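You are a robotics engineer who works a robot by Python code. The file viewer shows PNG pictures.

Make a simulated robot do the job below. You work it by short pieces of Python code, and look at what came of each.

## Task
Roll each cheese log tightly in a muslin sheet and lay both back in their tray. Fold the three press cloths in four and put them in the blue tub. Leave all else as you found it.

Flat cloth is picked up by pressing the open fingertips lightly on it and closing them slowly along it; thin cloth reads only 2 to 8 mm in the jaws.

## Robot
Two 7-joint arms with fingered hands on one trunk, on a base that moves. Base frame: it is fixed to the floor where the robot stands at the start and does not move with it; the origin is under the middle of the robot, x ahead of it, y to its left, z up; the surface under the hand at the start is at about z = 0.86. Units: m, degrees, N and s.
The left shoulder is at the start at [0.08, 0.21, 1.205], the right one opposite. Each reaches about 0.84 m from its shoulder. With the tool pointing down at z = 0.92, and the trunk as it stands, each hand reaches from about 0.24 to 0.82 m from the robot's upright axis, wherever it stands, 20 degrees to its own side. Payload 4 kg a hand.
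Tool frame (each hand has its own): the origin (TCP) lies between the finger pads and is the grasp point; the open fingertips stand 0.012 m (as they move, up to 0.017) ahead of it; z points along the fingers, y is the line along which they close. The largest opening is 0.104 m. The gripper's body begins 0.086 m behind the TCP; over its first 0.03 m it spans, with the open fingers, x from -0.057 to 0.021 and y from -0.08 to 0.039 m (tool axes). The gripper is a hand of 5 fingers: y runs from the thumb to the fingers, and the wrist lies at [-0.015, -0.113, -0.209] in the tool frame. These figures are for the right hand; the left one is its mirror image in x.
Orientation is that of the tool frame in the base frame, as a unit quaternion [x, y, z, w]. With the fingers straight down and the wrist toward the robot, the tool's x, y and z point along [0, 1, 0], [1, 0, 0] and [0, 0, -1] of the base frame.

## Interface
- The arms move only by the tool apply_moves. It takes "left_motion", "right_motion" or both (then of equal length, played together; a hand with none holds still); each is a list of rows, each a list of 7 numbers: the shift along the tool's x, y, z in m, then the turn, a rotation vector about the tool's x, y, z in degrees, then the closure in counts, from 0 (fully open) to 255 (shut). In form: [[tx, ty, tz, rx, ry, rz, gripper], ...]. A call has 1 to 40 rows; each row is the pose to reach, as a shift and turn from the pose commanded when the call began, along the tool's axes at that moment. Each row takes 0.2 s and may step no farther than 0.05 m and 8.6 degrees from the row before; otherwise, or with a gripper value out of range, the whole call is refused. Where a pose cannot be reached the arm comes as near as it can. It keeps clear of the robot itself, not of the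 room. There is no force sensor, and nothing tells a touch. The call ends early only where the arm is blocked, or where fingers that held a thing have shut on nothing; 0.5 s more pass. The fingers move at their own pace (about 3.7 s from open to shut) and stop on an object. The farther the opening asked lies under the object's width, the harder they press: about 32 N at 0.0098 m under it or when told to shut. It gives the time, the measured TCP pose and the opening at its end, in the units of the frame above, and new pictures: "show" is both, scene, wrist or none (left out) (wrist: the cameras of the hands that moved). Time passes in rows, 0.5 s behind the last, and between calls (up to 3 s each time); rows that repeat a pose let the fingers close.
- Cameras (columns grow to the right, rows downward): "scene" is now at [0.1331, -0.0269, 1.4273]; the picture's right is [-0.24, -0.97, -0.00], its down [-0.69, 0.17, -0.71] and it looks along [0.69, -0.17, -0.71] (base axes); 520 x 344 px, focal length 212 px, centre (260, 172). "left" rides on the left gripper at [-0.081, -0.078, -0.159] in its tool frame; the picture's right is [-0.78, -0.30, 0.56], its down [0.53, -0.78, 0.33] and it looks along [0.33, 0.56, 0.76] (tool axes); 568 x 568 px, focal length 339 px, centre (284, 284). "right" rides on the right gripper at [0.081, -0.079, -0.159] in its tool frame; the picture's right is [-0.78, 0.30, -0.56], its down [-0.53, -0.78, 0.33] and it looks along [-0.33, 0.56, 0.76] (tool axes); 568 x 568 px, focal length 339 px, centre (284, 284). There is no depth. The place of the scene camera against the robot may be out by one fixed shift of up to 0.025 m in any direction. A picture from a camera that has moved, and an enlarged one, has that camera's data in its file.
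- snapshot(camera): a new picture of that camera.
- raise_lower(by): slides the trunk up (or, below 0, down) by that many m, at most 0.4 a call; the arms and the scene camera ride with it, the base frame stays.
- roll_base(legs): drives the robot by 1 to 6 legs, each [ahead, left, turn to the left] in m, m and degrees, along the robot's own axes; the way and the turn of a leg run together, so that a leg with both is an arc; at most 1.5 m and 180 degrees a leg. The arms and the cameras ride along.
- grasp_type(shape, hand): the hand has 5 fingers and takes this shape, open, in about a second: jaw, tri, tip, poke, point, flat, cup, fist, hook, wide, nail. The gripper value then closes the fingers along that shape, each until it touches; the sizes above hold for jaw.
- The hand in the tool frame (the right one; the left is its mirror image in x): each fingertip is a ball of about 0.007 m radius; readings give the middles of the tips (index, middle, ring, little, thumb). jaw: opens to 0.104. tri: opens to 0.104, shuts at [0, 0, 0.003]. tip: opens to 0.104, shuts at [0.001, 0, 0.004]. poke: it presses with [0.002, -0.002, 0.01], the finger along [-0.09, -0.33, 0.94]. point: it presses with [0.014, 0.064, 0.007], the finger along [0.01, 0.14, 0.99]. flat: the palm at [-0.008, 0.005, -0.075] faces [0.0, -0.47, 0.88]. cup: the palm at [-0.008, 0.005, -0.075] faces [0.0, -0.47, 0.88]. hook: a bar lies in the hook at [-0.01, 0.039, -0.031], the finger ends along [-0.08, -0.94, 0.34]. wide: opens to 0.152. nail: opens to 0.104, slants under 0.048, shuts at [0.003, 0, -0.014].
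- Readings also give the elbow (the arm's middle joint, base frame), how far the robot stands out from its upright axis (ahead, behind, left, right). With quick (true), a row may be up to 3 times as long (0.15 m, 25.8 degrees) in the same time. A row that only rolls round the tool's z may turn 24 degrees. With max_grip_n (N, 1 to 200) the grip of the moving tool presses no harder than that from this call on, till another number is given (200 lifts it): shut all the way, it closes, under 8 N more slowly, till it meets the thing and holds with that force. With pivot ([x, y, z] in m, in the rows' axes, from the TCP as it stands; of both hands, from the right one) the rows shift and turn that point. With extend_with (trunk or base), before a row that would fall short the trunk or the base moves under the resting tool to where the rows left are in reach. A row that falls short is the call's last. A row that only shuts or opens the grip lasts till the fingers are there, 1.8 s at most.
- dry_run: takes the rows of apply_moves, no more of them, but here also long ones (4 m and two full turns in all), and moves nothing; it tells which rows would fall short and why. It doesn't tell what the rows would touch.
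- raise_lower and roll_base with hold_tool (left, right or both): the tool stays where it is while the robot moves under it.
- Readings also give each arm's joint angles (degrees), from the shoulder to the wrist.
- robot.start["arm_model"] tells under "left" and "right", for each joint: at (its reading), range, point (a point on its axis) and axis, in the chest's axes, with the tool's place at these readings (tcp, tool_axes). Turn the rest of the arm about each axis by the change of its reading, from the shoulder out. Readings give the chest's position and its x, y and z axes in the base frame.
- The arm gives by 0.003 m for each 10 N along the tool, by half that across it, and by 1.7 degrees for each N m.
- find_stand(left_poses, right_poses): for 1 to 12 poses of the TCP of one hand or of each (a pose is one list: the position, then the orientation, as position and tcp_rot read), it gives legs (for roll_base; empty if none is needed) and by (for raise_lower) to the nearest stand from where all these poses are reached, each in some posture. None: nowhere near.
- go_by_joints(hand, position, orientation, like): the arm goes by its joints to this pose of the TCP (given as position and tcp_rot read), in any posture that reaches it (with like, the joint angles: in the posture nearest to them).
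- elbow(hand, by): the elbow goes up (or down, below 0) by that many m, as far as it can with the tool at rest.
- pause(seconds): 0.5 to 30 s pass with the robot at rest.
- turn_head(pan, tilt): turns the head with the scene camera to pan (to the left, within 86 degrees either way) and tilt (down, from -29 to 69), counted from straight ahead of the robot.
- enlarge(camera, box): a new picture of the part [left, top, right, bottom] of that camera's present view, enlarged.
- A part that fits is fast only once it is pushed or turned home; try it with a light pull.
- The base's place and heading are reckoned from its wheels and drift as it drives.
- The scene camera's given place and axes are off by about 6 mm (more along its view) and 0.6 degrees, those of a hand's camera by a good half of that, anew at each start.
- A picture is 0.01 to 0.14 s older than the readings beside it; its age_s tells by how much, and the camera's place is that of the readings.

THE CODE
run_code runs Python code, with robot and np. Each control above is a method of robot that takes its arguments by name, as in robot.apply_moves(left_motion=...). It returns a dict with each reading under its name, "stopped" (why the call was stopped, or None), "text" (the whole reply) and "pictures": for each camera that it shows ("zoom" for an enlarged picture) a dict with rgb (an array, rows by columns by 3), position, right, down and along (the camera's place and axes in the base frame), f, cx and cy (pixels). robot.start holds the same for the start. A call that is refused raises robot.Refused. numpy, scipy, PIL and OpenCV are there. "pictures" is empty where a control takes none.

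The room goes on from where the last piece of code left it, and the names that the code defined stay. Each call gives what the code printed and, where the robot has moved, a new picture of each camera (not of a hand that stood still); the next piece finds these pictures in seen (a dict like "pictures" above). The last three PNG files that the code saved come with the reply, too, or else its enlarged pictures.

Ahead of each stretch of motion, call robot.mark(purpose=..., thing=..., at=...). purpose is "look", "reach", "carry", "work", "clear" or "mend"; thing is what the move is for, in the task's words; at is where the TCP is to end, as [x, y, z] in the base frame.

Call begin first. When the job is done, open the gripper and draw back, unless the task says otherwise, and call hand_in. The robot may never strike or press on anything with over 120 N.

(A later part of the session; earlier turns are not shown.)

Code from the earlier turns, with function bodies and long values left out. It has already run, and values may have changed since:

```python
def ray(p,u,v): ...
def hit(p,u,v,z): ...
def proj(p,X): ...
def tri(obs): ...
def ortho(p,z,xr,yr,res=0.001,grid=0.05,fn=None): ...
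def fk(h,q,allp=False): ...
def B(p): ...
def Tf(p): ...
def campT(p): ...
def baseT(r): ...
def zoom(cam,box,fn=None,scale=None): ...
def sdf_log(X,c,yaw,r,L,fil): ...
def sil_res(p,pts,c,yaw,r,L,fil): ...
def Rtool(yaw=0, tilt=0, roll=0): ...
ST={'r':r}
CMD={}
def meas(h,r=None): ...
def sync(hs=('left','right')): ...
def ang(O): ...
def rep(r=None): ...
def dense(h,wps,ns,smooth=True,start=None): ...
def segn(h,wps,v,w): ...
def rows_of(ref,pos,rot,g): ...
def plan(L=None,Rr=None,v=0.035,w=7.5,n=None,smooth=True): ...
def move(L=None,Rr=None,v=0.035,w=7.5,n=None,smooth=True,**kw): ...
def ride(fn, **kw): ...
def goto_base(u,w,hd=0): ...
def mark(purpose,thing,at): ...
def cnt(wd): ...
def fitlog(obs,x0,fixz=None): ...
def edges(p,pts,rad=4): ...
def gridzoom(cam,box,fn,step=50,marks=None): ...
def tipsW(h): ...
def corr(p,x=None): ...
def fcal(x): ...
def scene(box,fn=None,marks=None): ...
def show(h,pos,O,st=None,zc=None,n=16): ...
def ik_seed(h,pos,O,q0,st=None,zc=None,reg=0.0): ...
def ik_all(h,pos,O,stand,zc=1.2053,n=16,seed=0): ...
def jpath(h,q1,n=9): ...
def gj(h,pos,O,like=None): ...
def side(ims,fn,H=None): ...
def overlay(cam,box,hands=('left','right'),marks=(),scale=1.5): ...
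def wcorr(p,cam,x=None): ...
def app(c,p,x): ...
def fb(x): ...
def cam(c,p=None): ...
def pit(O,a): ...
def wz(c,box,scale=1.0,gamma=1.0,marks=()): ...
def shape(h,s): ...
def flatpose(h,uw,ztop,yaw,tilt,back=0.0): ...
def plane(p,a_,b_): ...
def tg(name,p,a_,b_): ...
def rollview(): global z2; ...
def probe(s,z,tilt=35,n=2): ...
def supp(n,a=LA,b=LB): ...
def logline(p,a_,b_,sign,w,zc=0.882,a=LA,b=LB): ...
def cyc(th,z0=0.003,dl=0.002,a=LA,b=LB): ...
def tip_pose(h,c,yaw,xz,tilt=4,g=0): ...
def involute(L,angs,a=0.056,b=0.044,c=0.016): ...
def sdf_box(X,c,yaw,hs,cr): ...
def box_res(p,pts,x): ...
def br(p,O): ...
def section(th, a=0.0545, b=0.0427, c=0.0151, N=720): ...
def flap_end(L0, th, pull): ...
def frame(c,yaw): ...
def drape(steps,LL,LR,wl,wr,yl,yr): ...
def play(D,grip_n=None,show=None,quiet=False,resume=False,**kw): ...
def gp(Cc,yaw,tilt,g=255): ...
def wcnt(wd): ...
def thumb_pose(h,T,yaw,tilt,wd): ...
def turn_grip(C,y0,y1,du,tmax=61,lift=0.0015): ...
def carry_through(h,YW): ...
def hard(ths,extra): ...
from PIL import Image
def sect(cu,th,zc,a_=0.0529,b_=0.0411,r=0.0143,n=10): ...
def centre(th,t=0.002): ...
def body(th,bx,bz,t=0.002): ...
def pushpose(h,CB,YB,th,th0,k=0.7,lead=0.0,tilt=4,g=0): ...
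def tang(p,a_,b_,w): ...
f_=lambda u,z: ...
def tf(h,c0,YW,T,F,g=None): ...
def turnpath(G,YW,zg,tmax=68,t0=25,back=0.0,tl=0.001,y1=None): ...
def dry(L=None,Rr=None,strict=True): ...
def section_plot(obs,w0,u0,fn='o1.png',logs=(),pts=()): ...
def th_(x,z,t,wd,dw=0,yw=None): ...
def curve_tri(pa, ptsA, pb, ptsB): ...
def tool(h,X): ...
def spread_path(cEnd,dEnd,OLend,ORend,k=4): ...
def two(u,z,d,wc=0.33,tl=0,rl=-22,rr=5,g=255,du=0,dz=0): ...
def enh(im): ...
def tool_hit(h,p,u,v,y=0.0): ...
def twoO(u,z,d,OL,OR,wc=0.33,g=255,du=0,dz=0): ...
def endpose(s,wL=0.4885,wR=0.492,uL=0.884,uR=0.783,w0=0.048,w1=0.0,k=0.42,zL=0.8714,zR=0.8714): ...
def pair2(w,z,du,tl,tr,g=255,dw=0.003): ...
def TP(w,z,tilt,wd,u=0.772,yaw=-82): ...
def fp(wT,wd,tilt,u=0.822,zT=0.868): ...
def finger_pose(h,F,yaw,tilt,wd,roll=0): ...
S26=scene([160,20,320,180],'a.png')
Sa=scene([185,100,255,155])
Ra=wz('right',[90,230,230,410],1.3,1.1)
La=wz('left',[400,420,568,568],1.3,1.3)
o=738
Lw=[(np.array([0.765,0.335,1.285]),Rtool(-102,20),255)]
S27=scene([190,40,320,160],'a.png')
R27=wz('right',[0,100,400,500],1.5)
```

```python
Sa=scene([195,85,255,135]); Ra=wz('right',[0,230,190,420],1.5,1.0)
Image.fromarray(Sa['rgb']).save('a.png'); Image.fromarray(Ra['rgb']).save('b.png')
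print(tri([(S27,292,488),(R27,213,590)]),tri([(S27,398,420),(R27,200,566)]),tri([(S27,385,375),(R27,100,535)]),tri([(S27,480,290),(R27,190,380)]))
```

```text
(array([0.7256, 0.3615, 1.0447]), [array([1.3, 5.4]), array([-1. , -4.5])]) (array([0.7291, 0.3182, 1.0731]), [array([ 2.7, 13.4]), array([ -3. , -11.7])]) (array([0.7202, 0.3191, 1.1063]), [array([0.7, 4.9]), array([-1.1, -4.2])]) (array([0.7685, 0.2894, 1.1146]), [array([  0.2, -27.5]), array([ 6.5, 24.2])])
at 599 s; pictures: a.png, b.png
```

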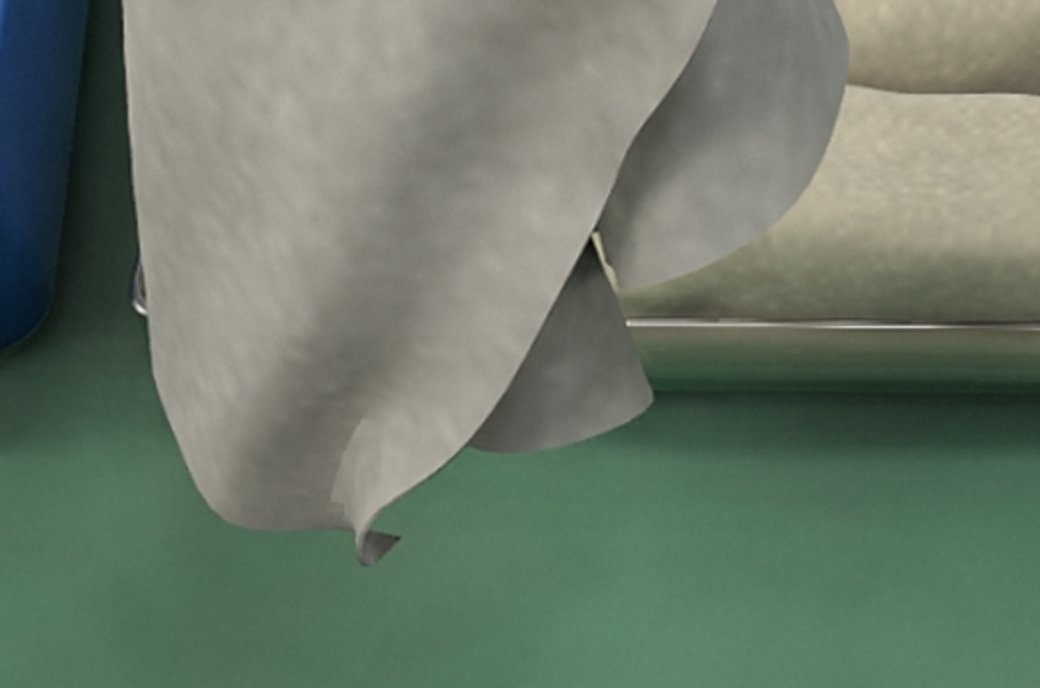

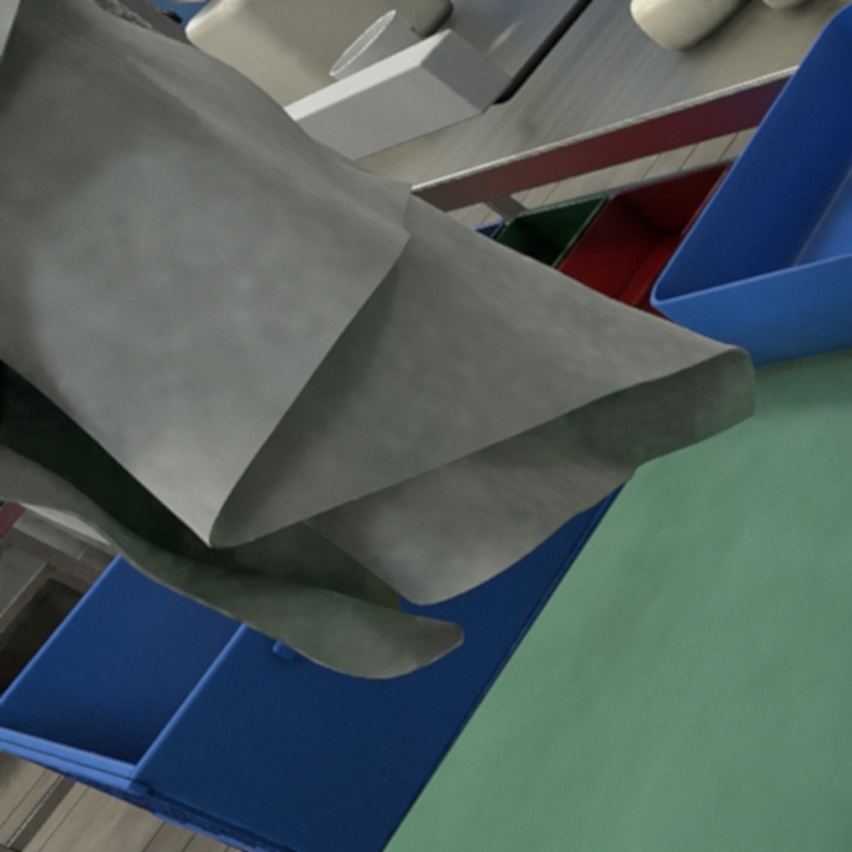

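```python
print('tip',tri([(Sa,400,538),(Ra,461,630)]),tri([(Sa,365,565),(Ra,462,640)]))
print('edge'); curve_tri(Sa,[(375,515),(420,483),(470,445),(520,365),(590,240)],Ra,[(462,640),(420,668),(370,679),(310,660),(250,627),(180,595),(130,563),(80,515),(0,445)])
print('hem'); curve_tri(Sa,[(340,530),(280,531),(230,522)],Ra,[(455,622),(400,611),(330,593),(260,577),(190,560),(130,535)])
print('behind',tri([(Sa,653,400),(Ra,750,360)]),tri([(Sa,520,452),(Ra,755,410)]),tri([(Sa,620,290),(Ra,212,545)]))
```

```text
tip (array([0.7304, 0.3601, 1.0453]), [array([0.6, 1.8]), array([-0.3, -1.5])]) (array([0.7291, 0.3664, 1.0411]), [array([-0.1, -1.2]), array([0.2, 0.7])])
edge
(375, 515) [0.7122 0.3573 1.0706] err 0.5 [298. 653.]
(420, 483) [0.712  0.3494 1.0775] err 0.4 [277. 642.]
(470, 445) [0.7117 0.3408 1.0856] err 0.2 [250. 627.]
(520, 365) [0.7109 0.3313 1.1018] err 0.8 [176. 592.]
(590, 240) [0.7135 0.3195 1.1216] err 0.8 [ 89. 523.]
hem
(340, 530) [0.7311 0.3695 1.0467] err 0.3 [441. 619.]
(280, 531) [0.7311 0.3791 1.0462] err 0.4 [426. 616.]
(230, 522) [0.7301 0.3862 1.0492] err 0.3 [400. 611.]
behind (array([0.7958, 0.328 , 1.0284]), [array([ -6.8, -74.5]), array([11., 54.])]) (array([0.7971, 0.354 , 1.0105]), [array([ -7.6, -58. ]), array([ 8.5, 40.3])]) (array([0.7196, 0.3176, 1.106 ]), [array([1.3, 7.8]), array([-1.6, -6. ])])
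at 599 s; pictures: none, as the robot has not moved
```

```python
ORp=Rtool(3,0,82); PR=np.array([0.722,0.374,1.060])-0.003*ORp[:,2]
Rw=[(PR-0.07*ORp[:,2]+[0.003,0,-0.012],ORp,wcnt(0.032)),(PR,ORp,wcnt(0.03))]
dry(None,Rw)
mark('reach','white press cloth (corner)',PR)
move(Rr=Rw,n=[6,5])
S10=scene([195,85,265,140]); R10=wz('right',[170,250,370,450],1.5); side([S10['rgb'],R10['rgb']],'a.png',688)
```

```text
every row is in reach
t=601.8 stopped: None base [0.3012 0.2609 0.9   ] chest z 1.206
  left [0.7648 0.3362 1.2849] ytr [-101.8   20.    -0.1] err mm [-0.2  1.2 -0.1] w 0.0044 elbow [0.65 0.6  1.21] q [  23   94  -34   60  117 -107  -42]
  right [0.722  0.3712 1.06  ] ytr [ 3.7  0.5 82. ] err mm [-0.2  0.2 -0.4] w 0.0313 elbow [ 0.45 -0.04  0.93] q [ 46  22 -82 115  40 -33  71]
at 602 s; pictures: scene, right, a.png
```

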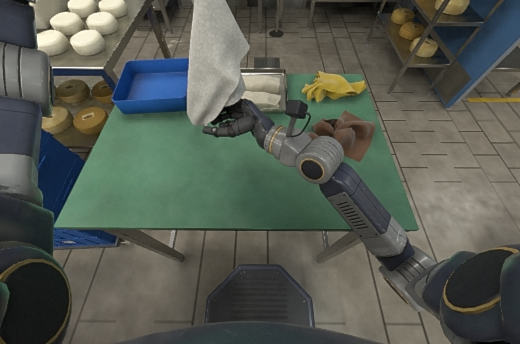

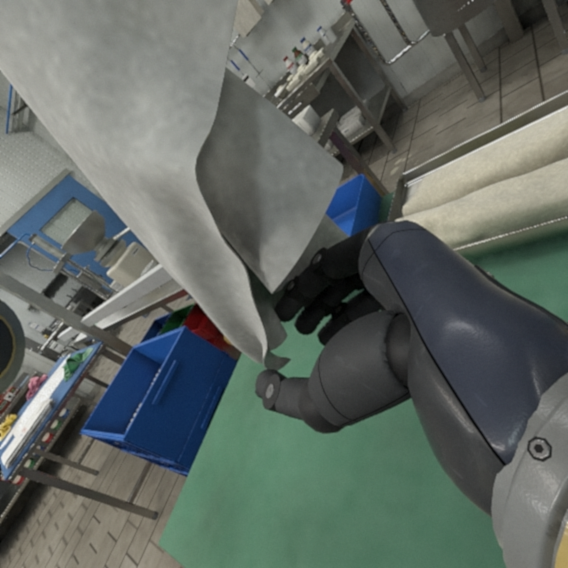

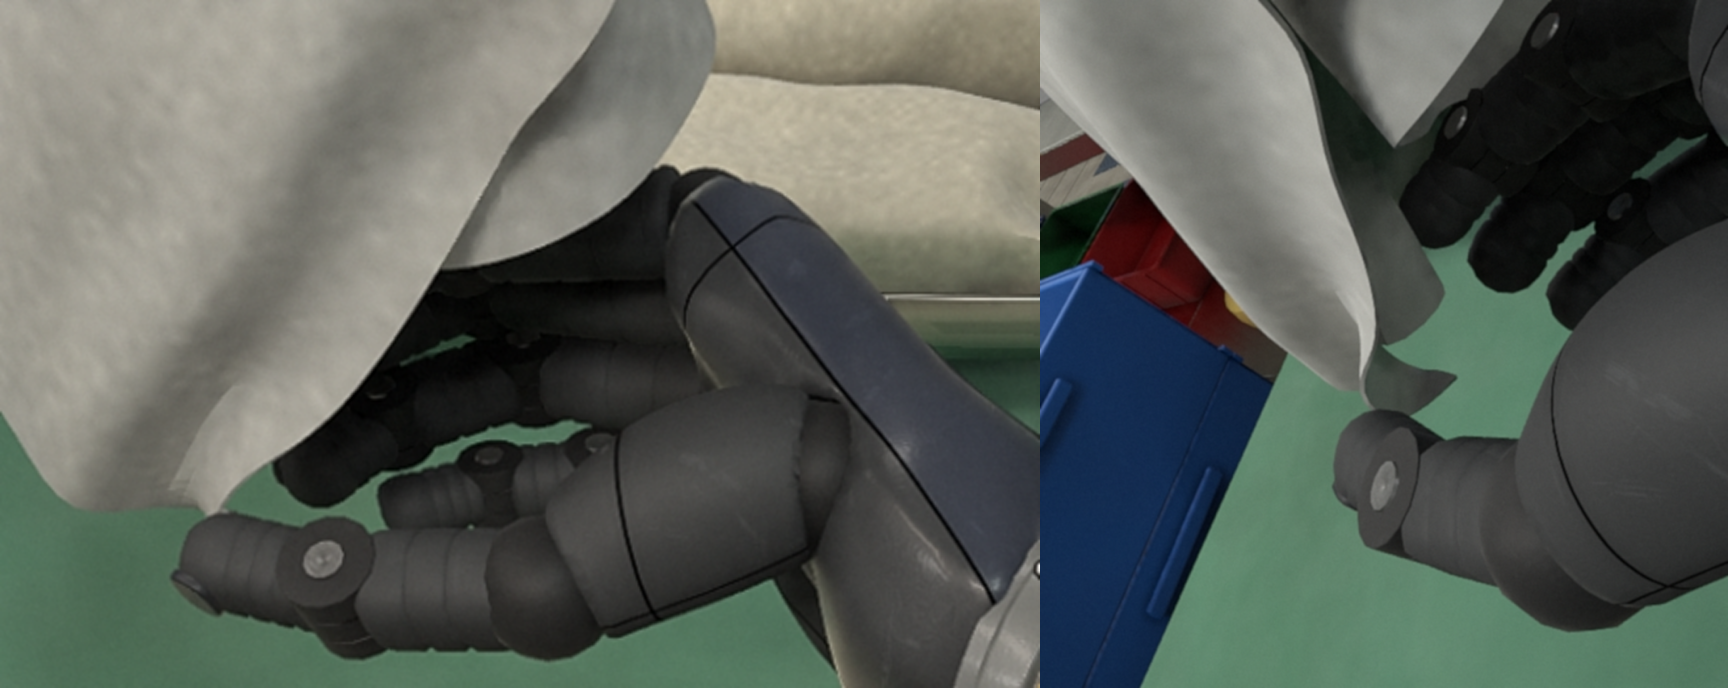

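```python
k=R10['rgb'].shape[0]/688
e=[((x-1040)*k,y*k) for x,y in [(1455,377),(1420,405),(1385,412),(1365,390),(1375,345),(1365,290),(1340,220),(1325,150),(1310,70)]]
pts=curve_tri(S10,[(222,505),(245,478),(300,440),(360,392),(420,300)],R10,e)
for q in pts: print(tool('right',q))
for y in (-0.005,0,0.005,0.01): print(y,tool_hit('right',R10,(1455-1040)*k,377*k,y))
```

```text
(222, 505) [0.7089 0.3754 1.065 ] err 0.7 [403. 479.]
(245, 478) [0.7115 0.3713 1.0686] err 0.7 [411. 446.]
(300, 440) [0.7113 0.3605 1.0776] err 0.5 [411. 405.]
(360, 392) [0.7106 0.3489 1.0891] err 0.3 [399. 349.]
(420, 300) [0.7135 0.3373 1.1055] err 0.2 [362. 226.]
[ 0.0057 -0.0129  0.0042]
[ 0.0086 -0.0104 -0.0006]
[ 0.0161 -0.0113 -0.0124]
[ 0.0258 -0.0126 -0.0255]
[ 0.0404 -0.0104 -0.0394]
-0.005 [-0.0072 -0.005   0.0005]
0 [-0.0132  0.      0.0109]
0.005 [-0.0191  0.005   0.0213]
0.01 [-0.025   0.01    0.0317]
at 602 s; pictures: none, as the robot has not moved
```

```python
PR2=PR+ORp@[0.005,-0.009,0.014]
move(Rr=[(PR+ORp@[0.002,-0.008,0.002],ORp,wcnt(0.022)),(PR2,ORp,wcnt(0.019))],n=[2,2])
S10=scene([195,85,265,140]); R10=wz('right',[170,250,370,450],1.5); side([S10['rgb'],R10['rgb']],'a.png',688)
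```

```text
t=603.4 stopped: None base [0.3012 0.2609 0.9   ] chest z 1.206
  left [0.7648 0.3364 1.2849] ytr [-101.8   20.    -0.1] err mm [-0.2  1.4 -0.1] w 0.0044 elbow [0.65 0.6  1.21] q [  23   94  -34   60  117 -107  -42]
  right [0.7121 0.3855 1.0632] ytr [ 4.   0.8 81.9] err mm [-0.3  0.4 -0.2] w 0.0143 elbow [ 0.44 -0.03  0.92] q [ 42  20 -80 116  35 -35  73]
at 604 s; pictures: scene, right, a.png
```

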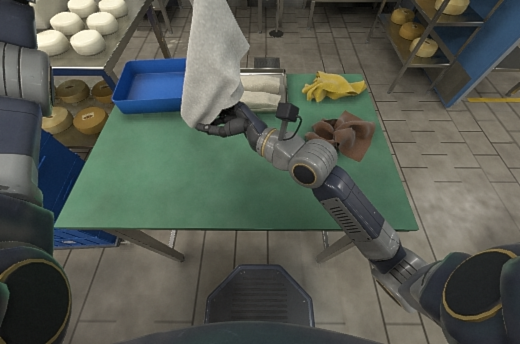

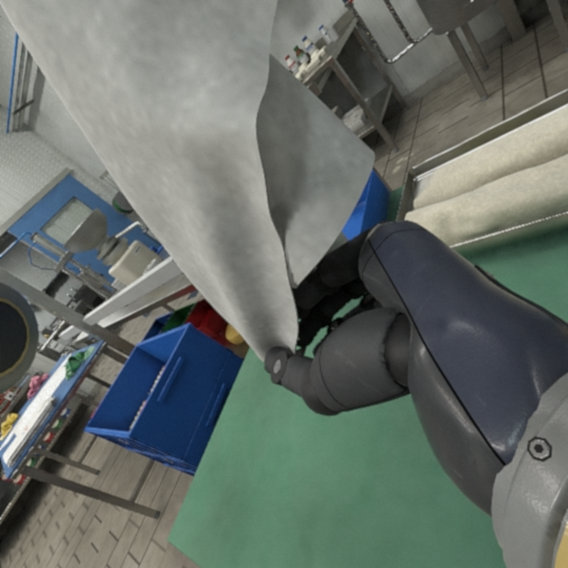

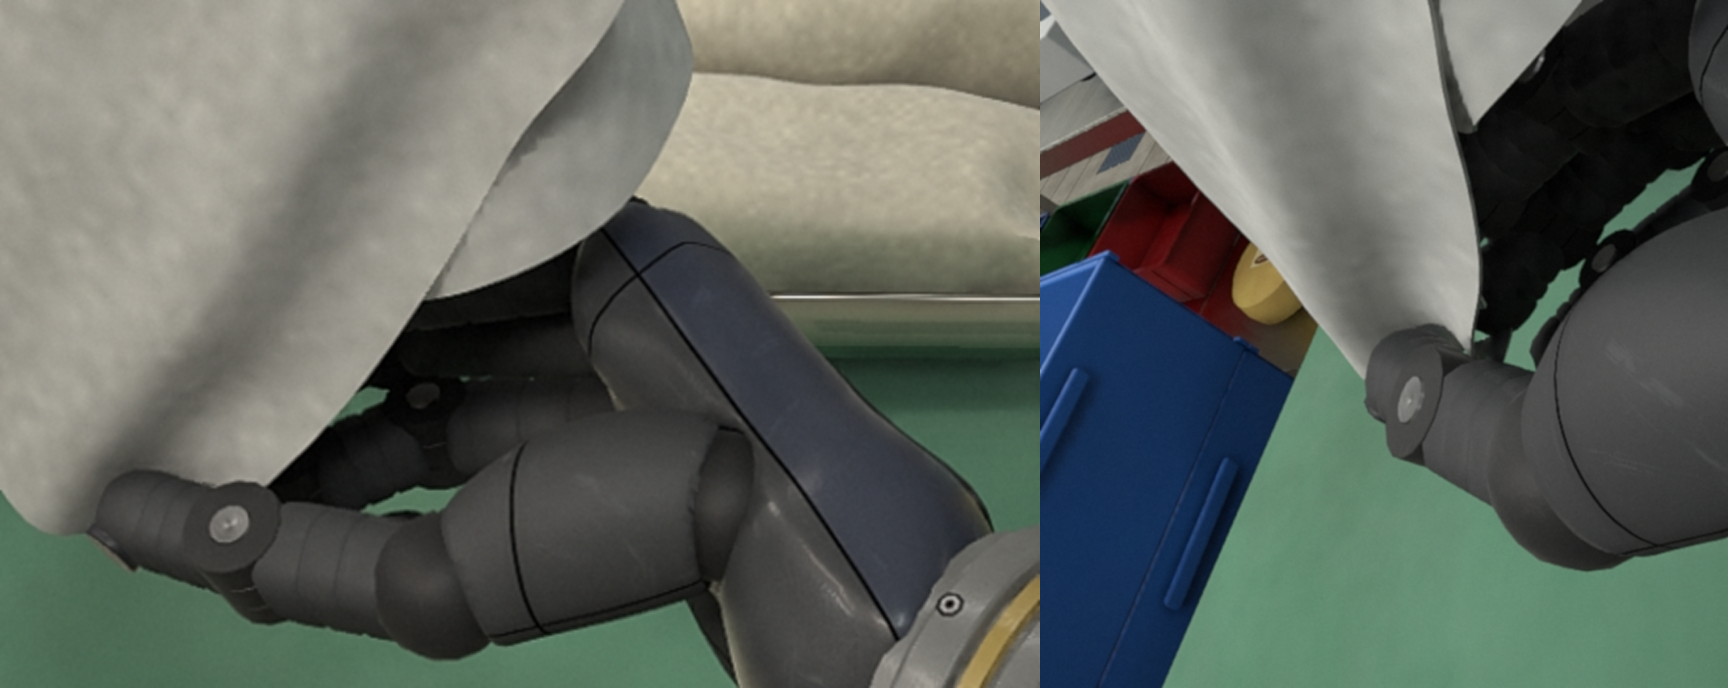

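```python
move(Rr=[(PR2,ORp,255)],n=[1],grip_n=16); print(ST['r']['right_fingertips'])
S10=scene([195,85,265,140]); R10=wz('right',[170,250,370,450],1.5); side([S10['rgb'],R10['rgb']],'a.png',688)
```

```text
t=605.2 stopped: None base [0.3012 0.2609 1.    ] chest z 1.206
  left [0.7648 0.3362 1.2849] ytr [-101.8   20.    -0.1] err mm [-0.2  1.2 -0.1] w 0.0044 elbow [0.65 0.6  1.21] q [  23   94  -34   60  117 -107  -42]
  right [0.712  0.3853 1.0633] ytr [ 3.7  0.6 82. ] err mm [-0.4  0.2 -0.1] w 0.0068 elbow [ 0.44 -0.03  0.92] q [ 42  20 -80 116  35 -35  73]
[[0.0058, 0.0089, 0.0033], [-0.0115, 0.0073, 0.0022], [-0.0273, 0.0068, 0.0013], [-0.0416, 0.0079, -0.0127], [-0.0007, -0.0024, 0.0003]]
at 605 s; pictures: scene, right, a.png
```

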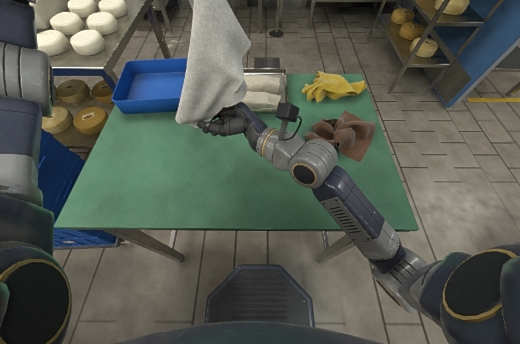

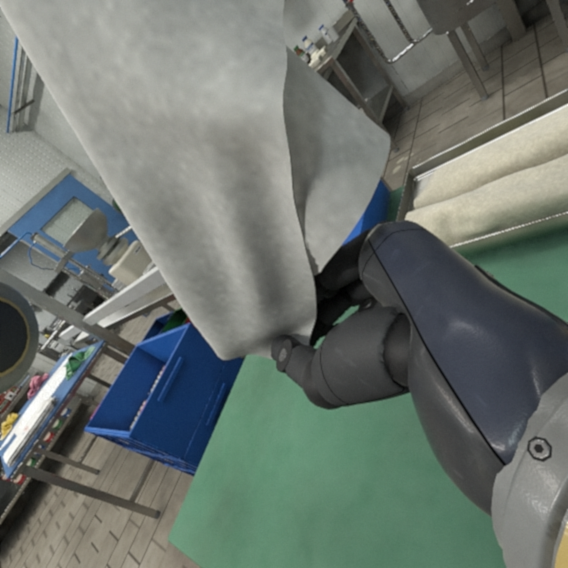

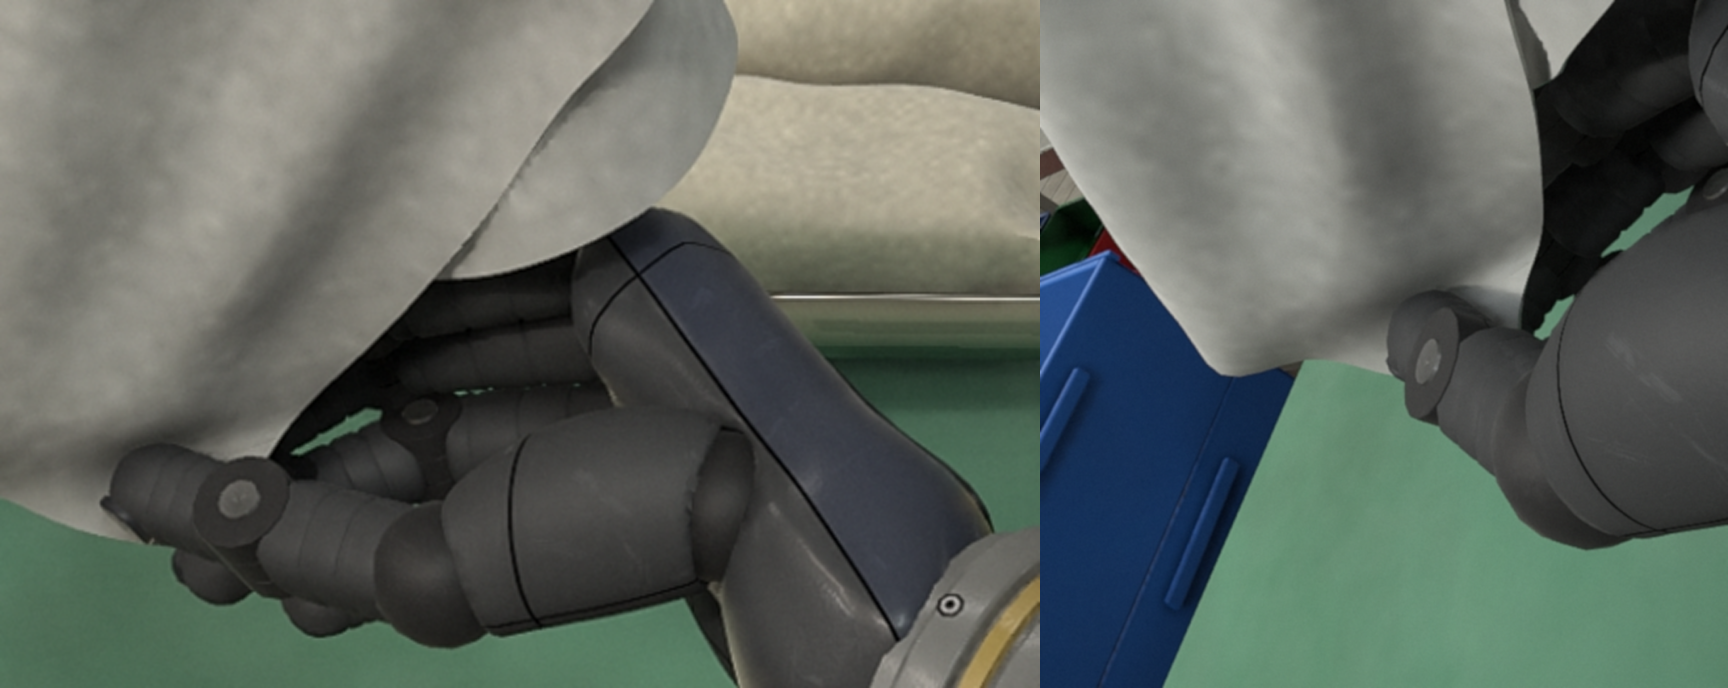

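```python
OLp=Rtool(-5,0,-72); ORt=Rtool(20,18,0)
Rw=[(np.array([0.74,0.29,1.09]),Rtool(6,3,65),255),(np.array([0.77,0.24,1.18]),Rtool(12,10,35),255),(np.array([0.795,0.235,1.27]),Rtool(18,16,6),255),(np.array([0.80,0.235,1.285]),ORt,255),(np.array([0.80,0.235,1.29]),ORt,255)]
Lw=[(np.array([0.77,0.39,1.25]),Rtool(-78,16,-10),255),(np.array([0.77,0.43,1.18]),Rtool(-48,10,-30),255),(np.array([0.77,0.375,1.14]),Rtool(-25,4,-48),255),(np.array([0.77,0.375,1.125]),Rtool(-15,2,-56),wcnt(0.03)),(np.array([0.765,0.42,1.075]),OLp,wcnt(0.03))]
dry(Lw,Rw)
mark('reach','white press cloth (second corner)',Lw[-1][0])
move(Lw,Rw,n=[4,5,5,6,4])
S28=scene([190,10,350,170],'a.png'); L28=wz('left',[168,100,568,500],1.5); Image.fromarray(L28['rgb']).save('b.png')
```

```text
every row is in reach
t=611.6 stopped: None base [0.3012 0.2609 1.    ] chest z 1.207
  left [0.7646 0.4211 1.0751] ytr [ -4.5  -0.4 -72. ] err mm [-0.4  1.1  0.1] w 0.0286 elbow [0.42 0.63 0.95] q [ 67  34 -51 103  93 -75  29]
  right [0.7995 0.2353 1.2901] ytr [20.2 18.1  0.1] err mm [-0.5  0.3  0.1] w 0.0020 elbow [ 0.64 -0.09  1.28] q [ 26 107 -49  96  68 -94  47]
at 612 s; pictures: scene, right, left, a.png, b.png
```

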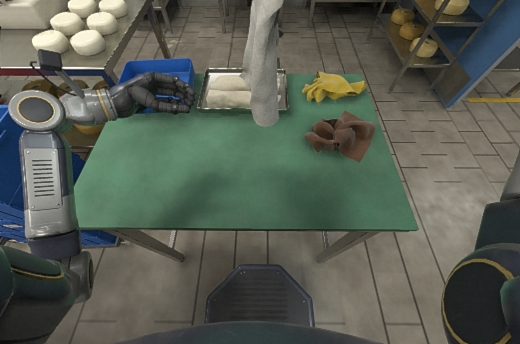

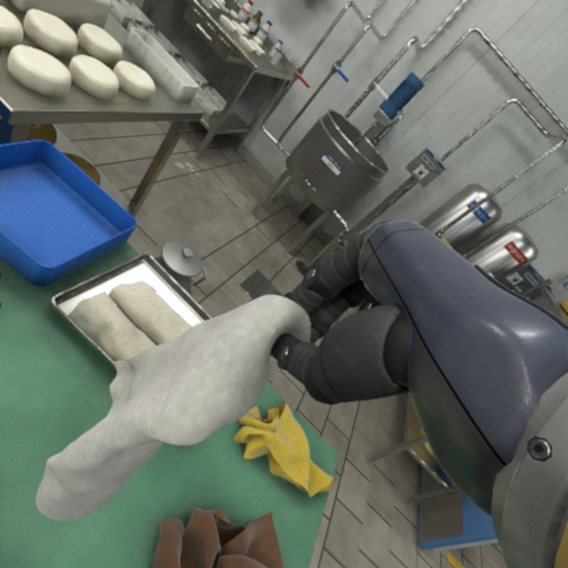

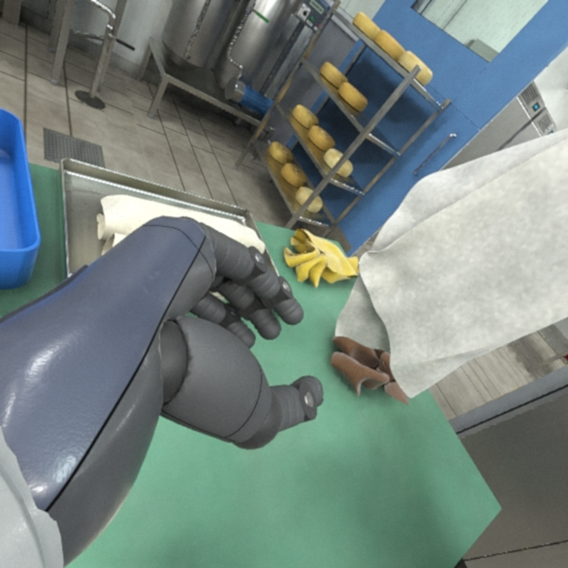

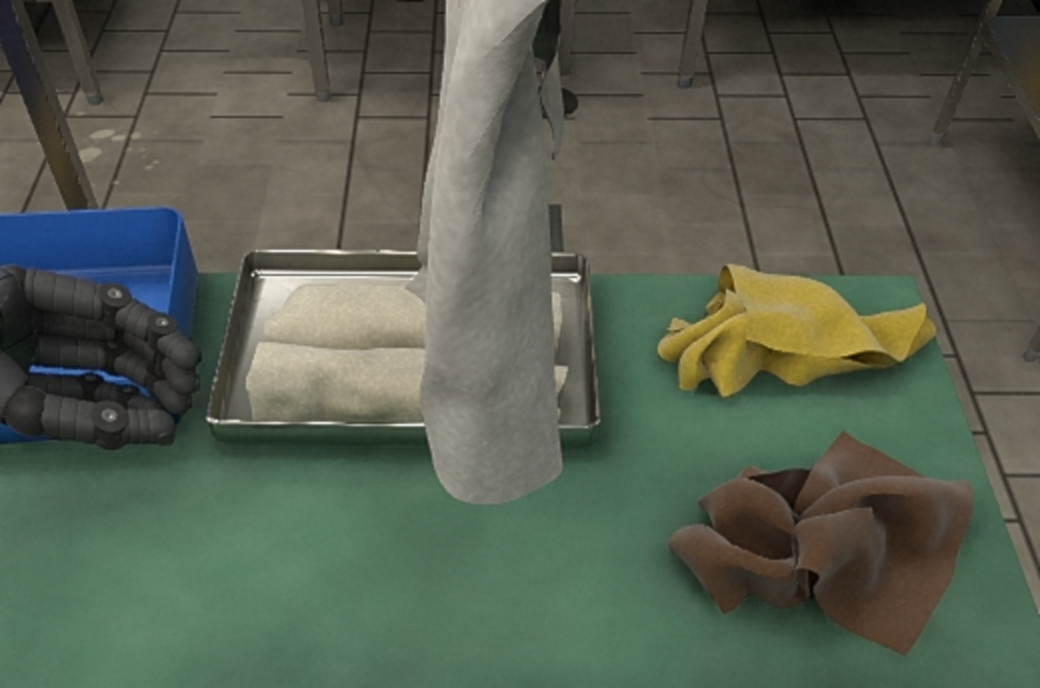

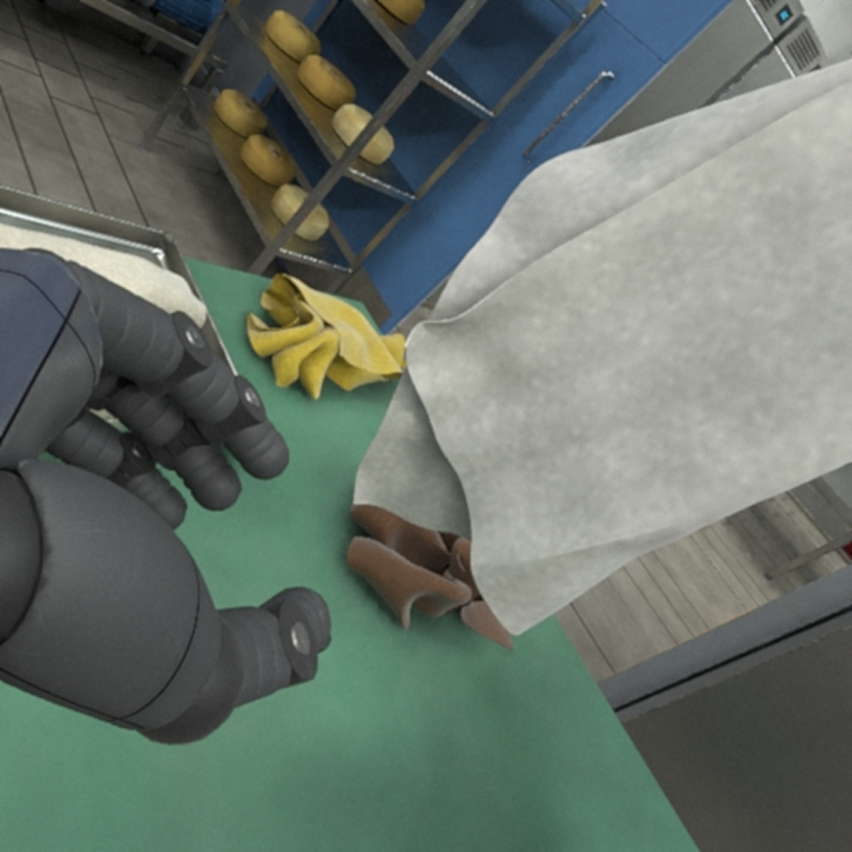

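```python
Ra=wz('right',[20,260,350,540],1.6,1.3); Image.fromarray(Ra['rgb']).save('a.png'); Sa=scene([230,0,300,100],'b.png'); La=wz('left',[330,120,568,420],1.5,1.4); Image.fromarray(La['rgb']).save('c.png')
print(ST['r']['right_fingertips'])
```

```text
[[0.006, 0.0103, 0.0042], [-0.0112, 0.0064, 0.0035], [-0.0274, 0.0031, 0.001], [-0.0425, 0.0044, -0.0117], [0.0009, -0.0009, 0.0]]
at 615 s; pictures: a.png, b.png, c.png
```

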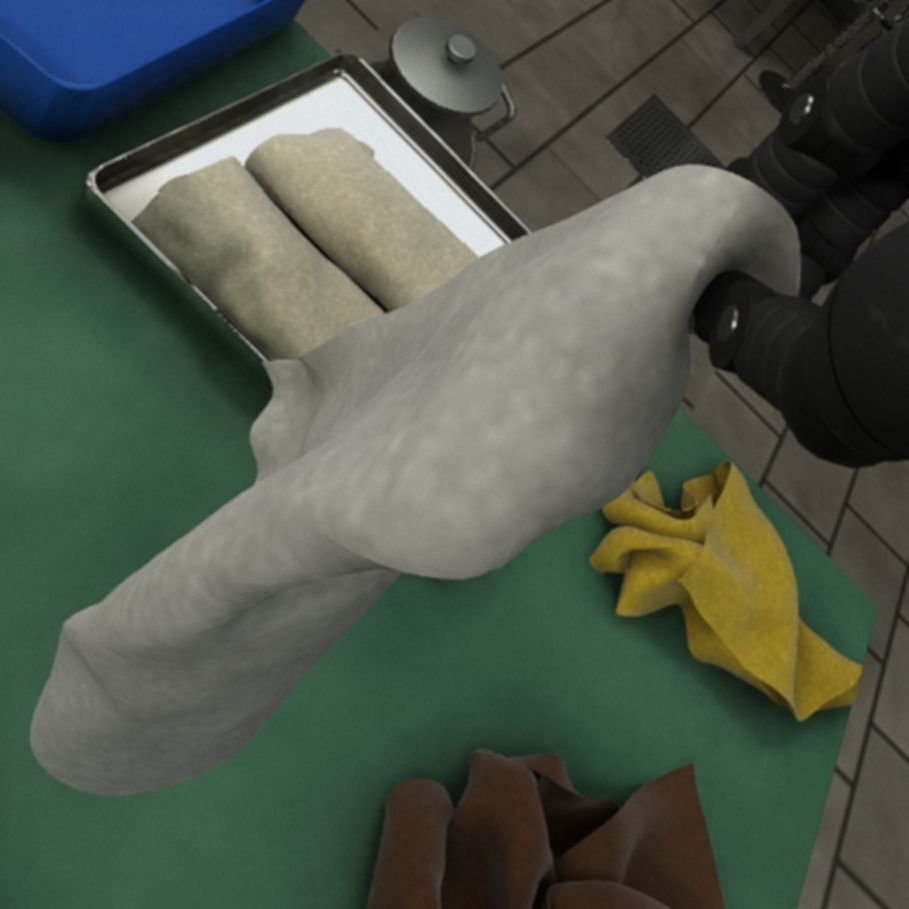

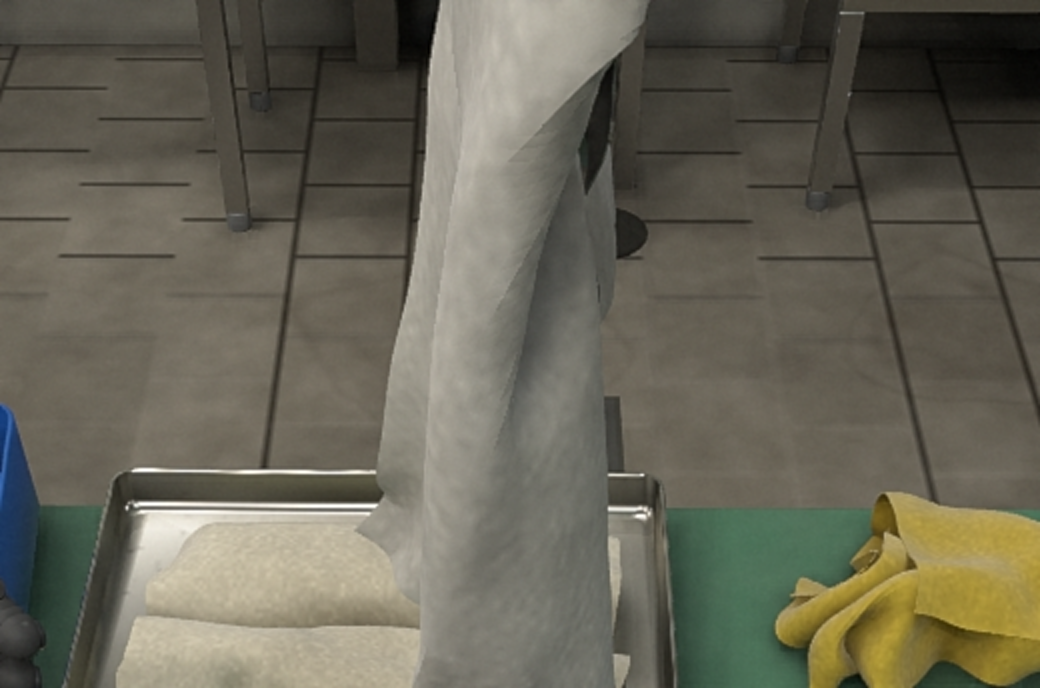

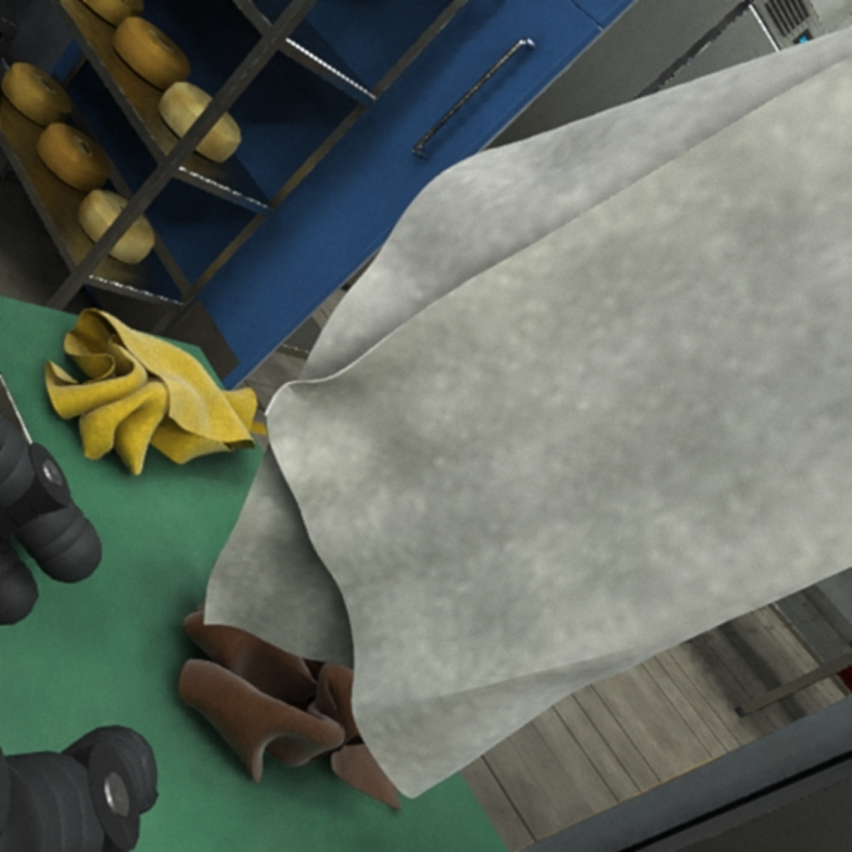

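```python
print('corner',tri([(La,268,415),(Sa,357,530)]),tri([(La,285,383),(Sa,357,530)]))
ORt=Rtool(78,24,-5); OLp=Rtool(-15,0,-75)
Rw=[(np.array([0.775,0.245,1.29]),ORt,255)]; Lw=[(np.array([0.775,0.385,1.09]),OLp,wcnt(0.03))]
dry(Lw,Rw)
move(Lw,Rw,n=[11])
S29=scene([200,45,300,135],'a.png'); L29=wz('left',[250,220,490,460],1.5,1.3); Image.fromarray(L29['rgb']).save('b.png')
```

```text
corner (array([0.835 , 0.31  , 1.0842]), [array([ 1.5, -4.7]), array([-0.,  5.])]) (array([0.8362, 0.3096, 1.0898]), [array([-3.8, 12.3]), array([ -0.1, -12.6])])
every row is in reach
t=617.3 stopped: None base [0.3012 0.2609 1.    ] chest z 1.205
  left [0.7749 0.3855 1.0905] ytr [-14.   -0.9 -75.1] err mm [-0.1  0.5  0.5] w 0.0286 elbow [0.46 0.64 0.97] q [ 57  41 -50  95 101 -74  26]
  right [0.7741 0.2454 1.2905] ytr [78.3 24.1 -5. ] err mm [-0.9  0.4  0.5] w 0.0020 elbow [ 0.65 -0.08  1.18] q [ 25  89 -33  84  98 -88 -18]
at 618 s; pictures: scene, right, left, a.png, b.png
```

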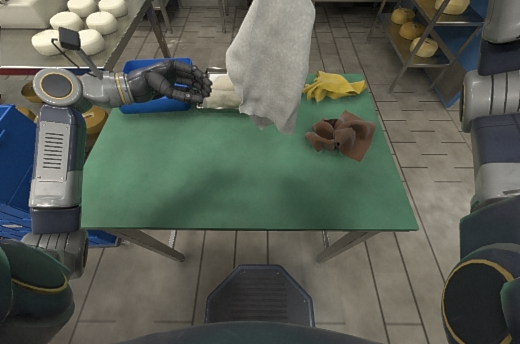

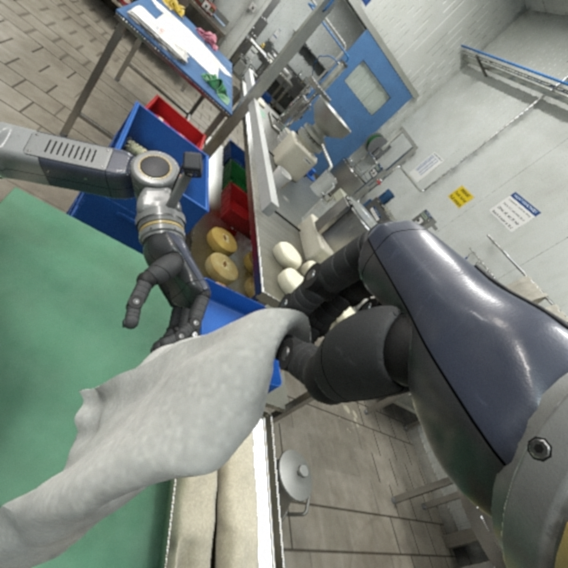

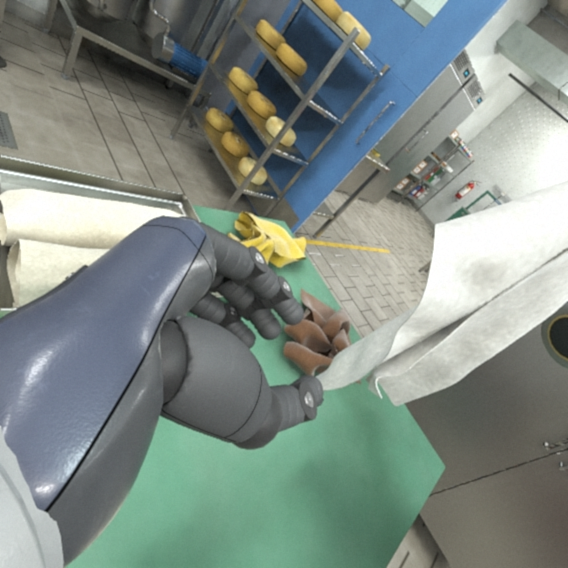

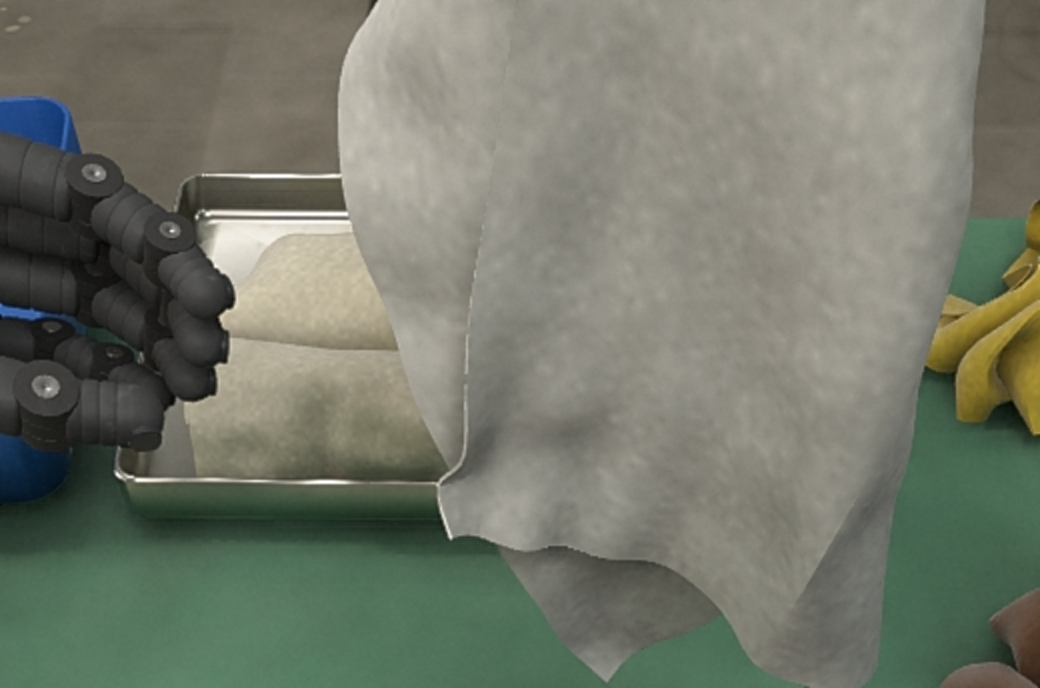

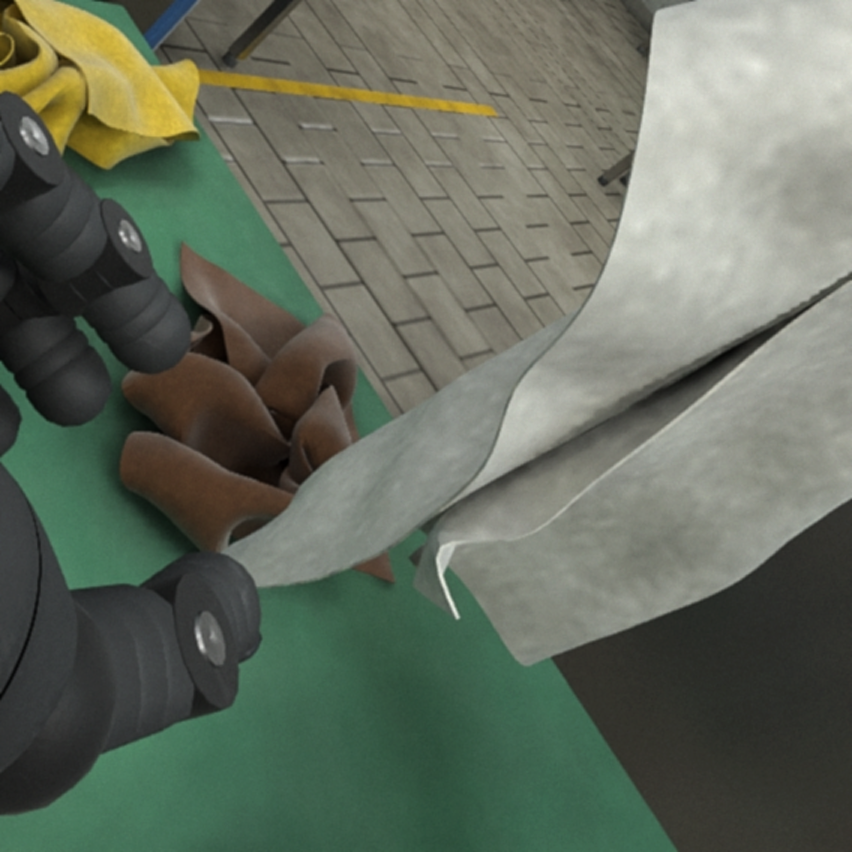

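```python
print('tip',tri([(S29,451,538),(L29,458,617)]),'bend',tri([(S29,440,484),(L29,443,546)]))
print('edge'); curve_tri(S29,[(462,462),(466,400),(470,320),(482,230)],L29,[(443,546),(480,541),(530,535),(580,495),(650,440),(720,380),(790,320),(852,278)])
print('hem'); curve_tri(S29,[(480,540),(520,551),(560,547),(620,559)],L29,[(458,617),(440,603),(415,585),(422,550),(440,520)])
print('back edge'); curve_tri(S29,[(440,440),(400,350),(350,220)],L29,[(410,530),(470,485),(500,430),(520,380),(570,325),(610,260),(640,120),(655,12)])
```

```text
tip (array([0.7308, 0.3045, 1.0729]), [array([ 2.3, -5.6]), array([-1.9,  8. ])]) bend (array([0.7435, 0.3077, 1.0802]), [array([ 2.2, -6.2]), array([-2.2,  8.6])])
edge
(462, 462) [0.7415 0.3017 1.0877] err 0.3 [488. 540.]
(466, 400) [0.7401 0.2991 1.1093] err 0.2 [586. 491.]
(470, 320) [0.743  0.2968 1.131 ] err 0.5 [677. 417.]
(482, 230) [0.7466 0.2928 1.1527] err 0.3 [774. 333.]
hem
(480, 540) [0.7315 0.2974 1.0699] err 2.8 [458. 617.]
(520, 551) [0.734 0.287 1.063] err 0.1 [447. 609.]
(560, 547) [0.7434 0.2764 1.0551] err 0.2 [417. 574.]
(620, 559) [0.7462 0.2594 1.0478] err 0.2 [420. 559.]
back edge
(440, 440) [0.751  0.3082 1.0865] err 0.3 [442. 506.]
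(400, 350) [0.7569 0.3169 1.1106] err 0.1 [502. 425.]
(350, 220) [0.766  0.3265 1.1411] err 0.2 [590. 292.]
at 618 s; pictures: none, as the robot has not moved
```

```python
def fpose(h,F,O,wd):
    sx=-1 if h=='left' else 1
    return (np.array(F)-O@[sx*0.006,wd/2+0.007,0.004],O,wcnt(wd))
OLp=Rtool(-8,0,-64)
Lw=[fpose('left',[0.752,0.345,1.135],OLp,0.024),fpose('left',[0.749,0.305,1.116],OLp,0.022),fpose('left',[0.748,0.291,1.106],OLp,0.022)]
dry(Lw)
mark('reach','white press cloth (second corner)',[0.738,0.292,1.079])
move(Lw,n=[4,4,2])
S30=scene([215,60,285,120]); L30=wz('left',[220,250,420,450],1.4,1.2); side([L30['rgb'],S30['rgb']],'a.png',688)
```

```text
every row is in reach
t=622.0 stopped: None base [0.3012 0.2609 1.    ] chest z 1.206
  left [0.7304 0.2998 1.1029] ytr [ -8.2   0.2 -64. ] err mm [-0.7  0.1  0.5] w 0.0238 elbow [0.47 0.64 0.98] q [ 56  42 -60 119  75 -66  53]
  right [0.7744 0.2448 1.2903] ytr [78.2 24.  -5. ] err mm [-0.6 -0.2  0.3] w 0.0020 elbow [ 0.65 -0.08  1.18] q [ 25  89 -33  84  98 -88 -18]
at 622 s; pictures: scene, left, a.png
```

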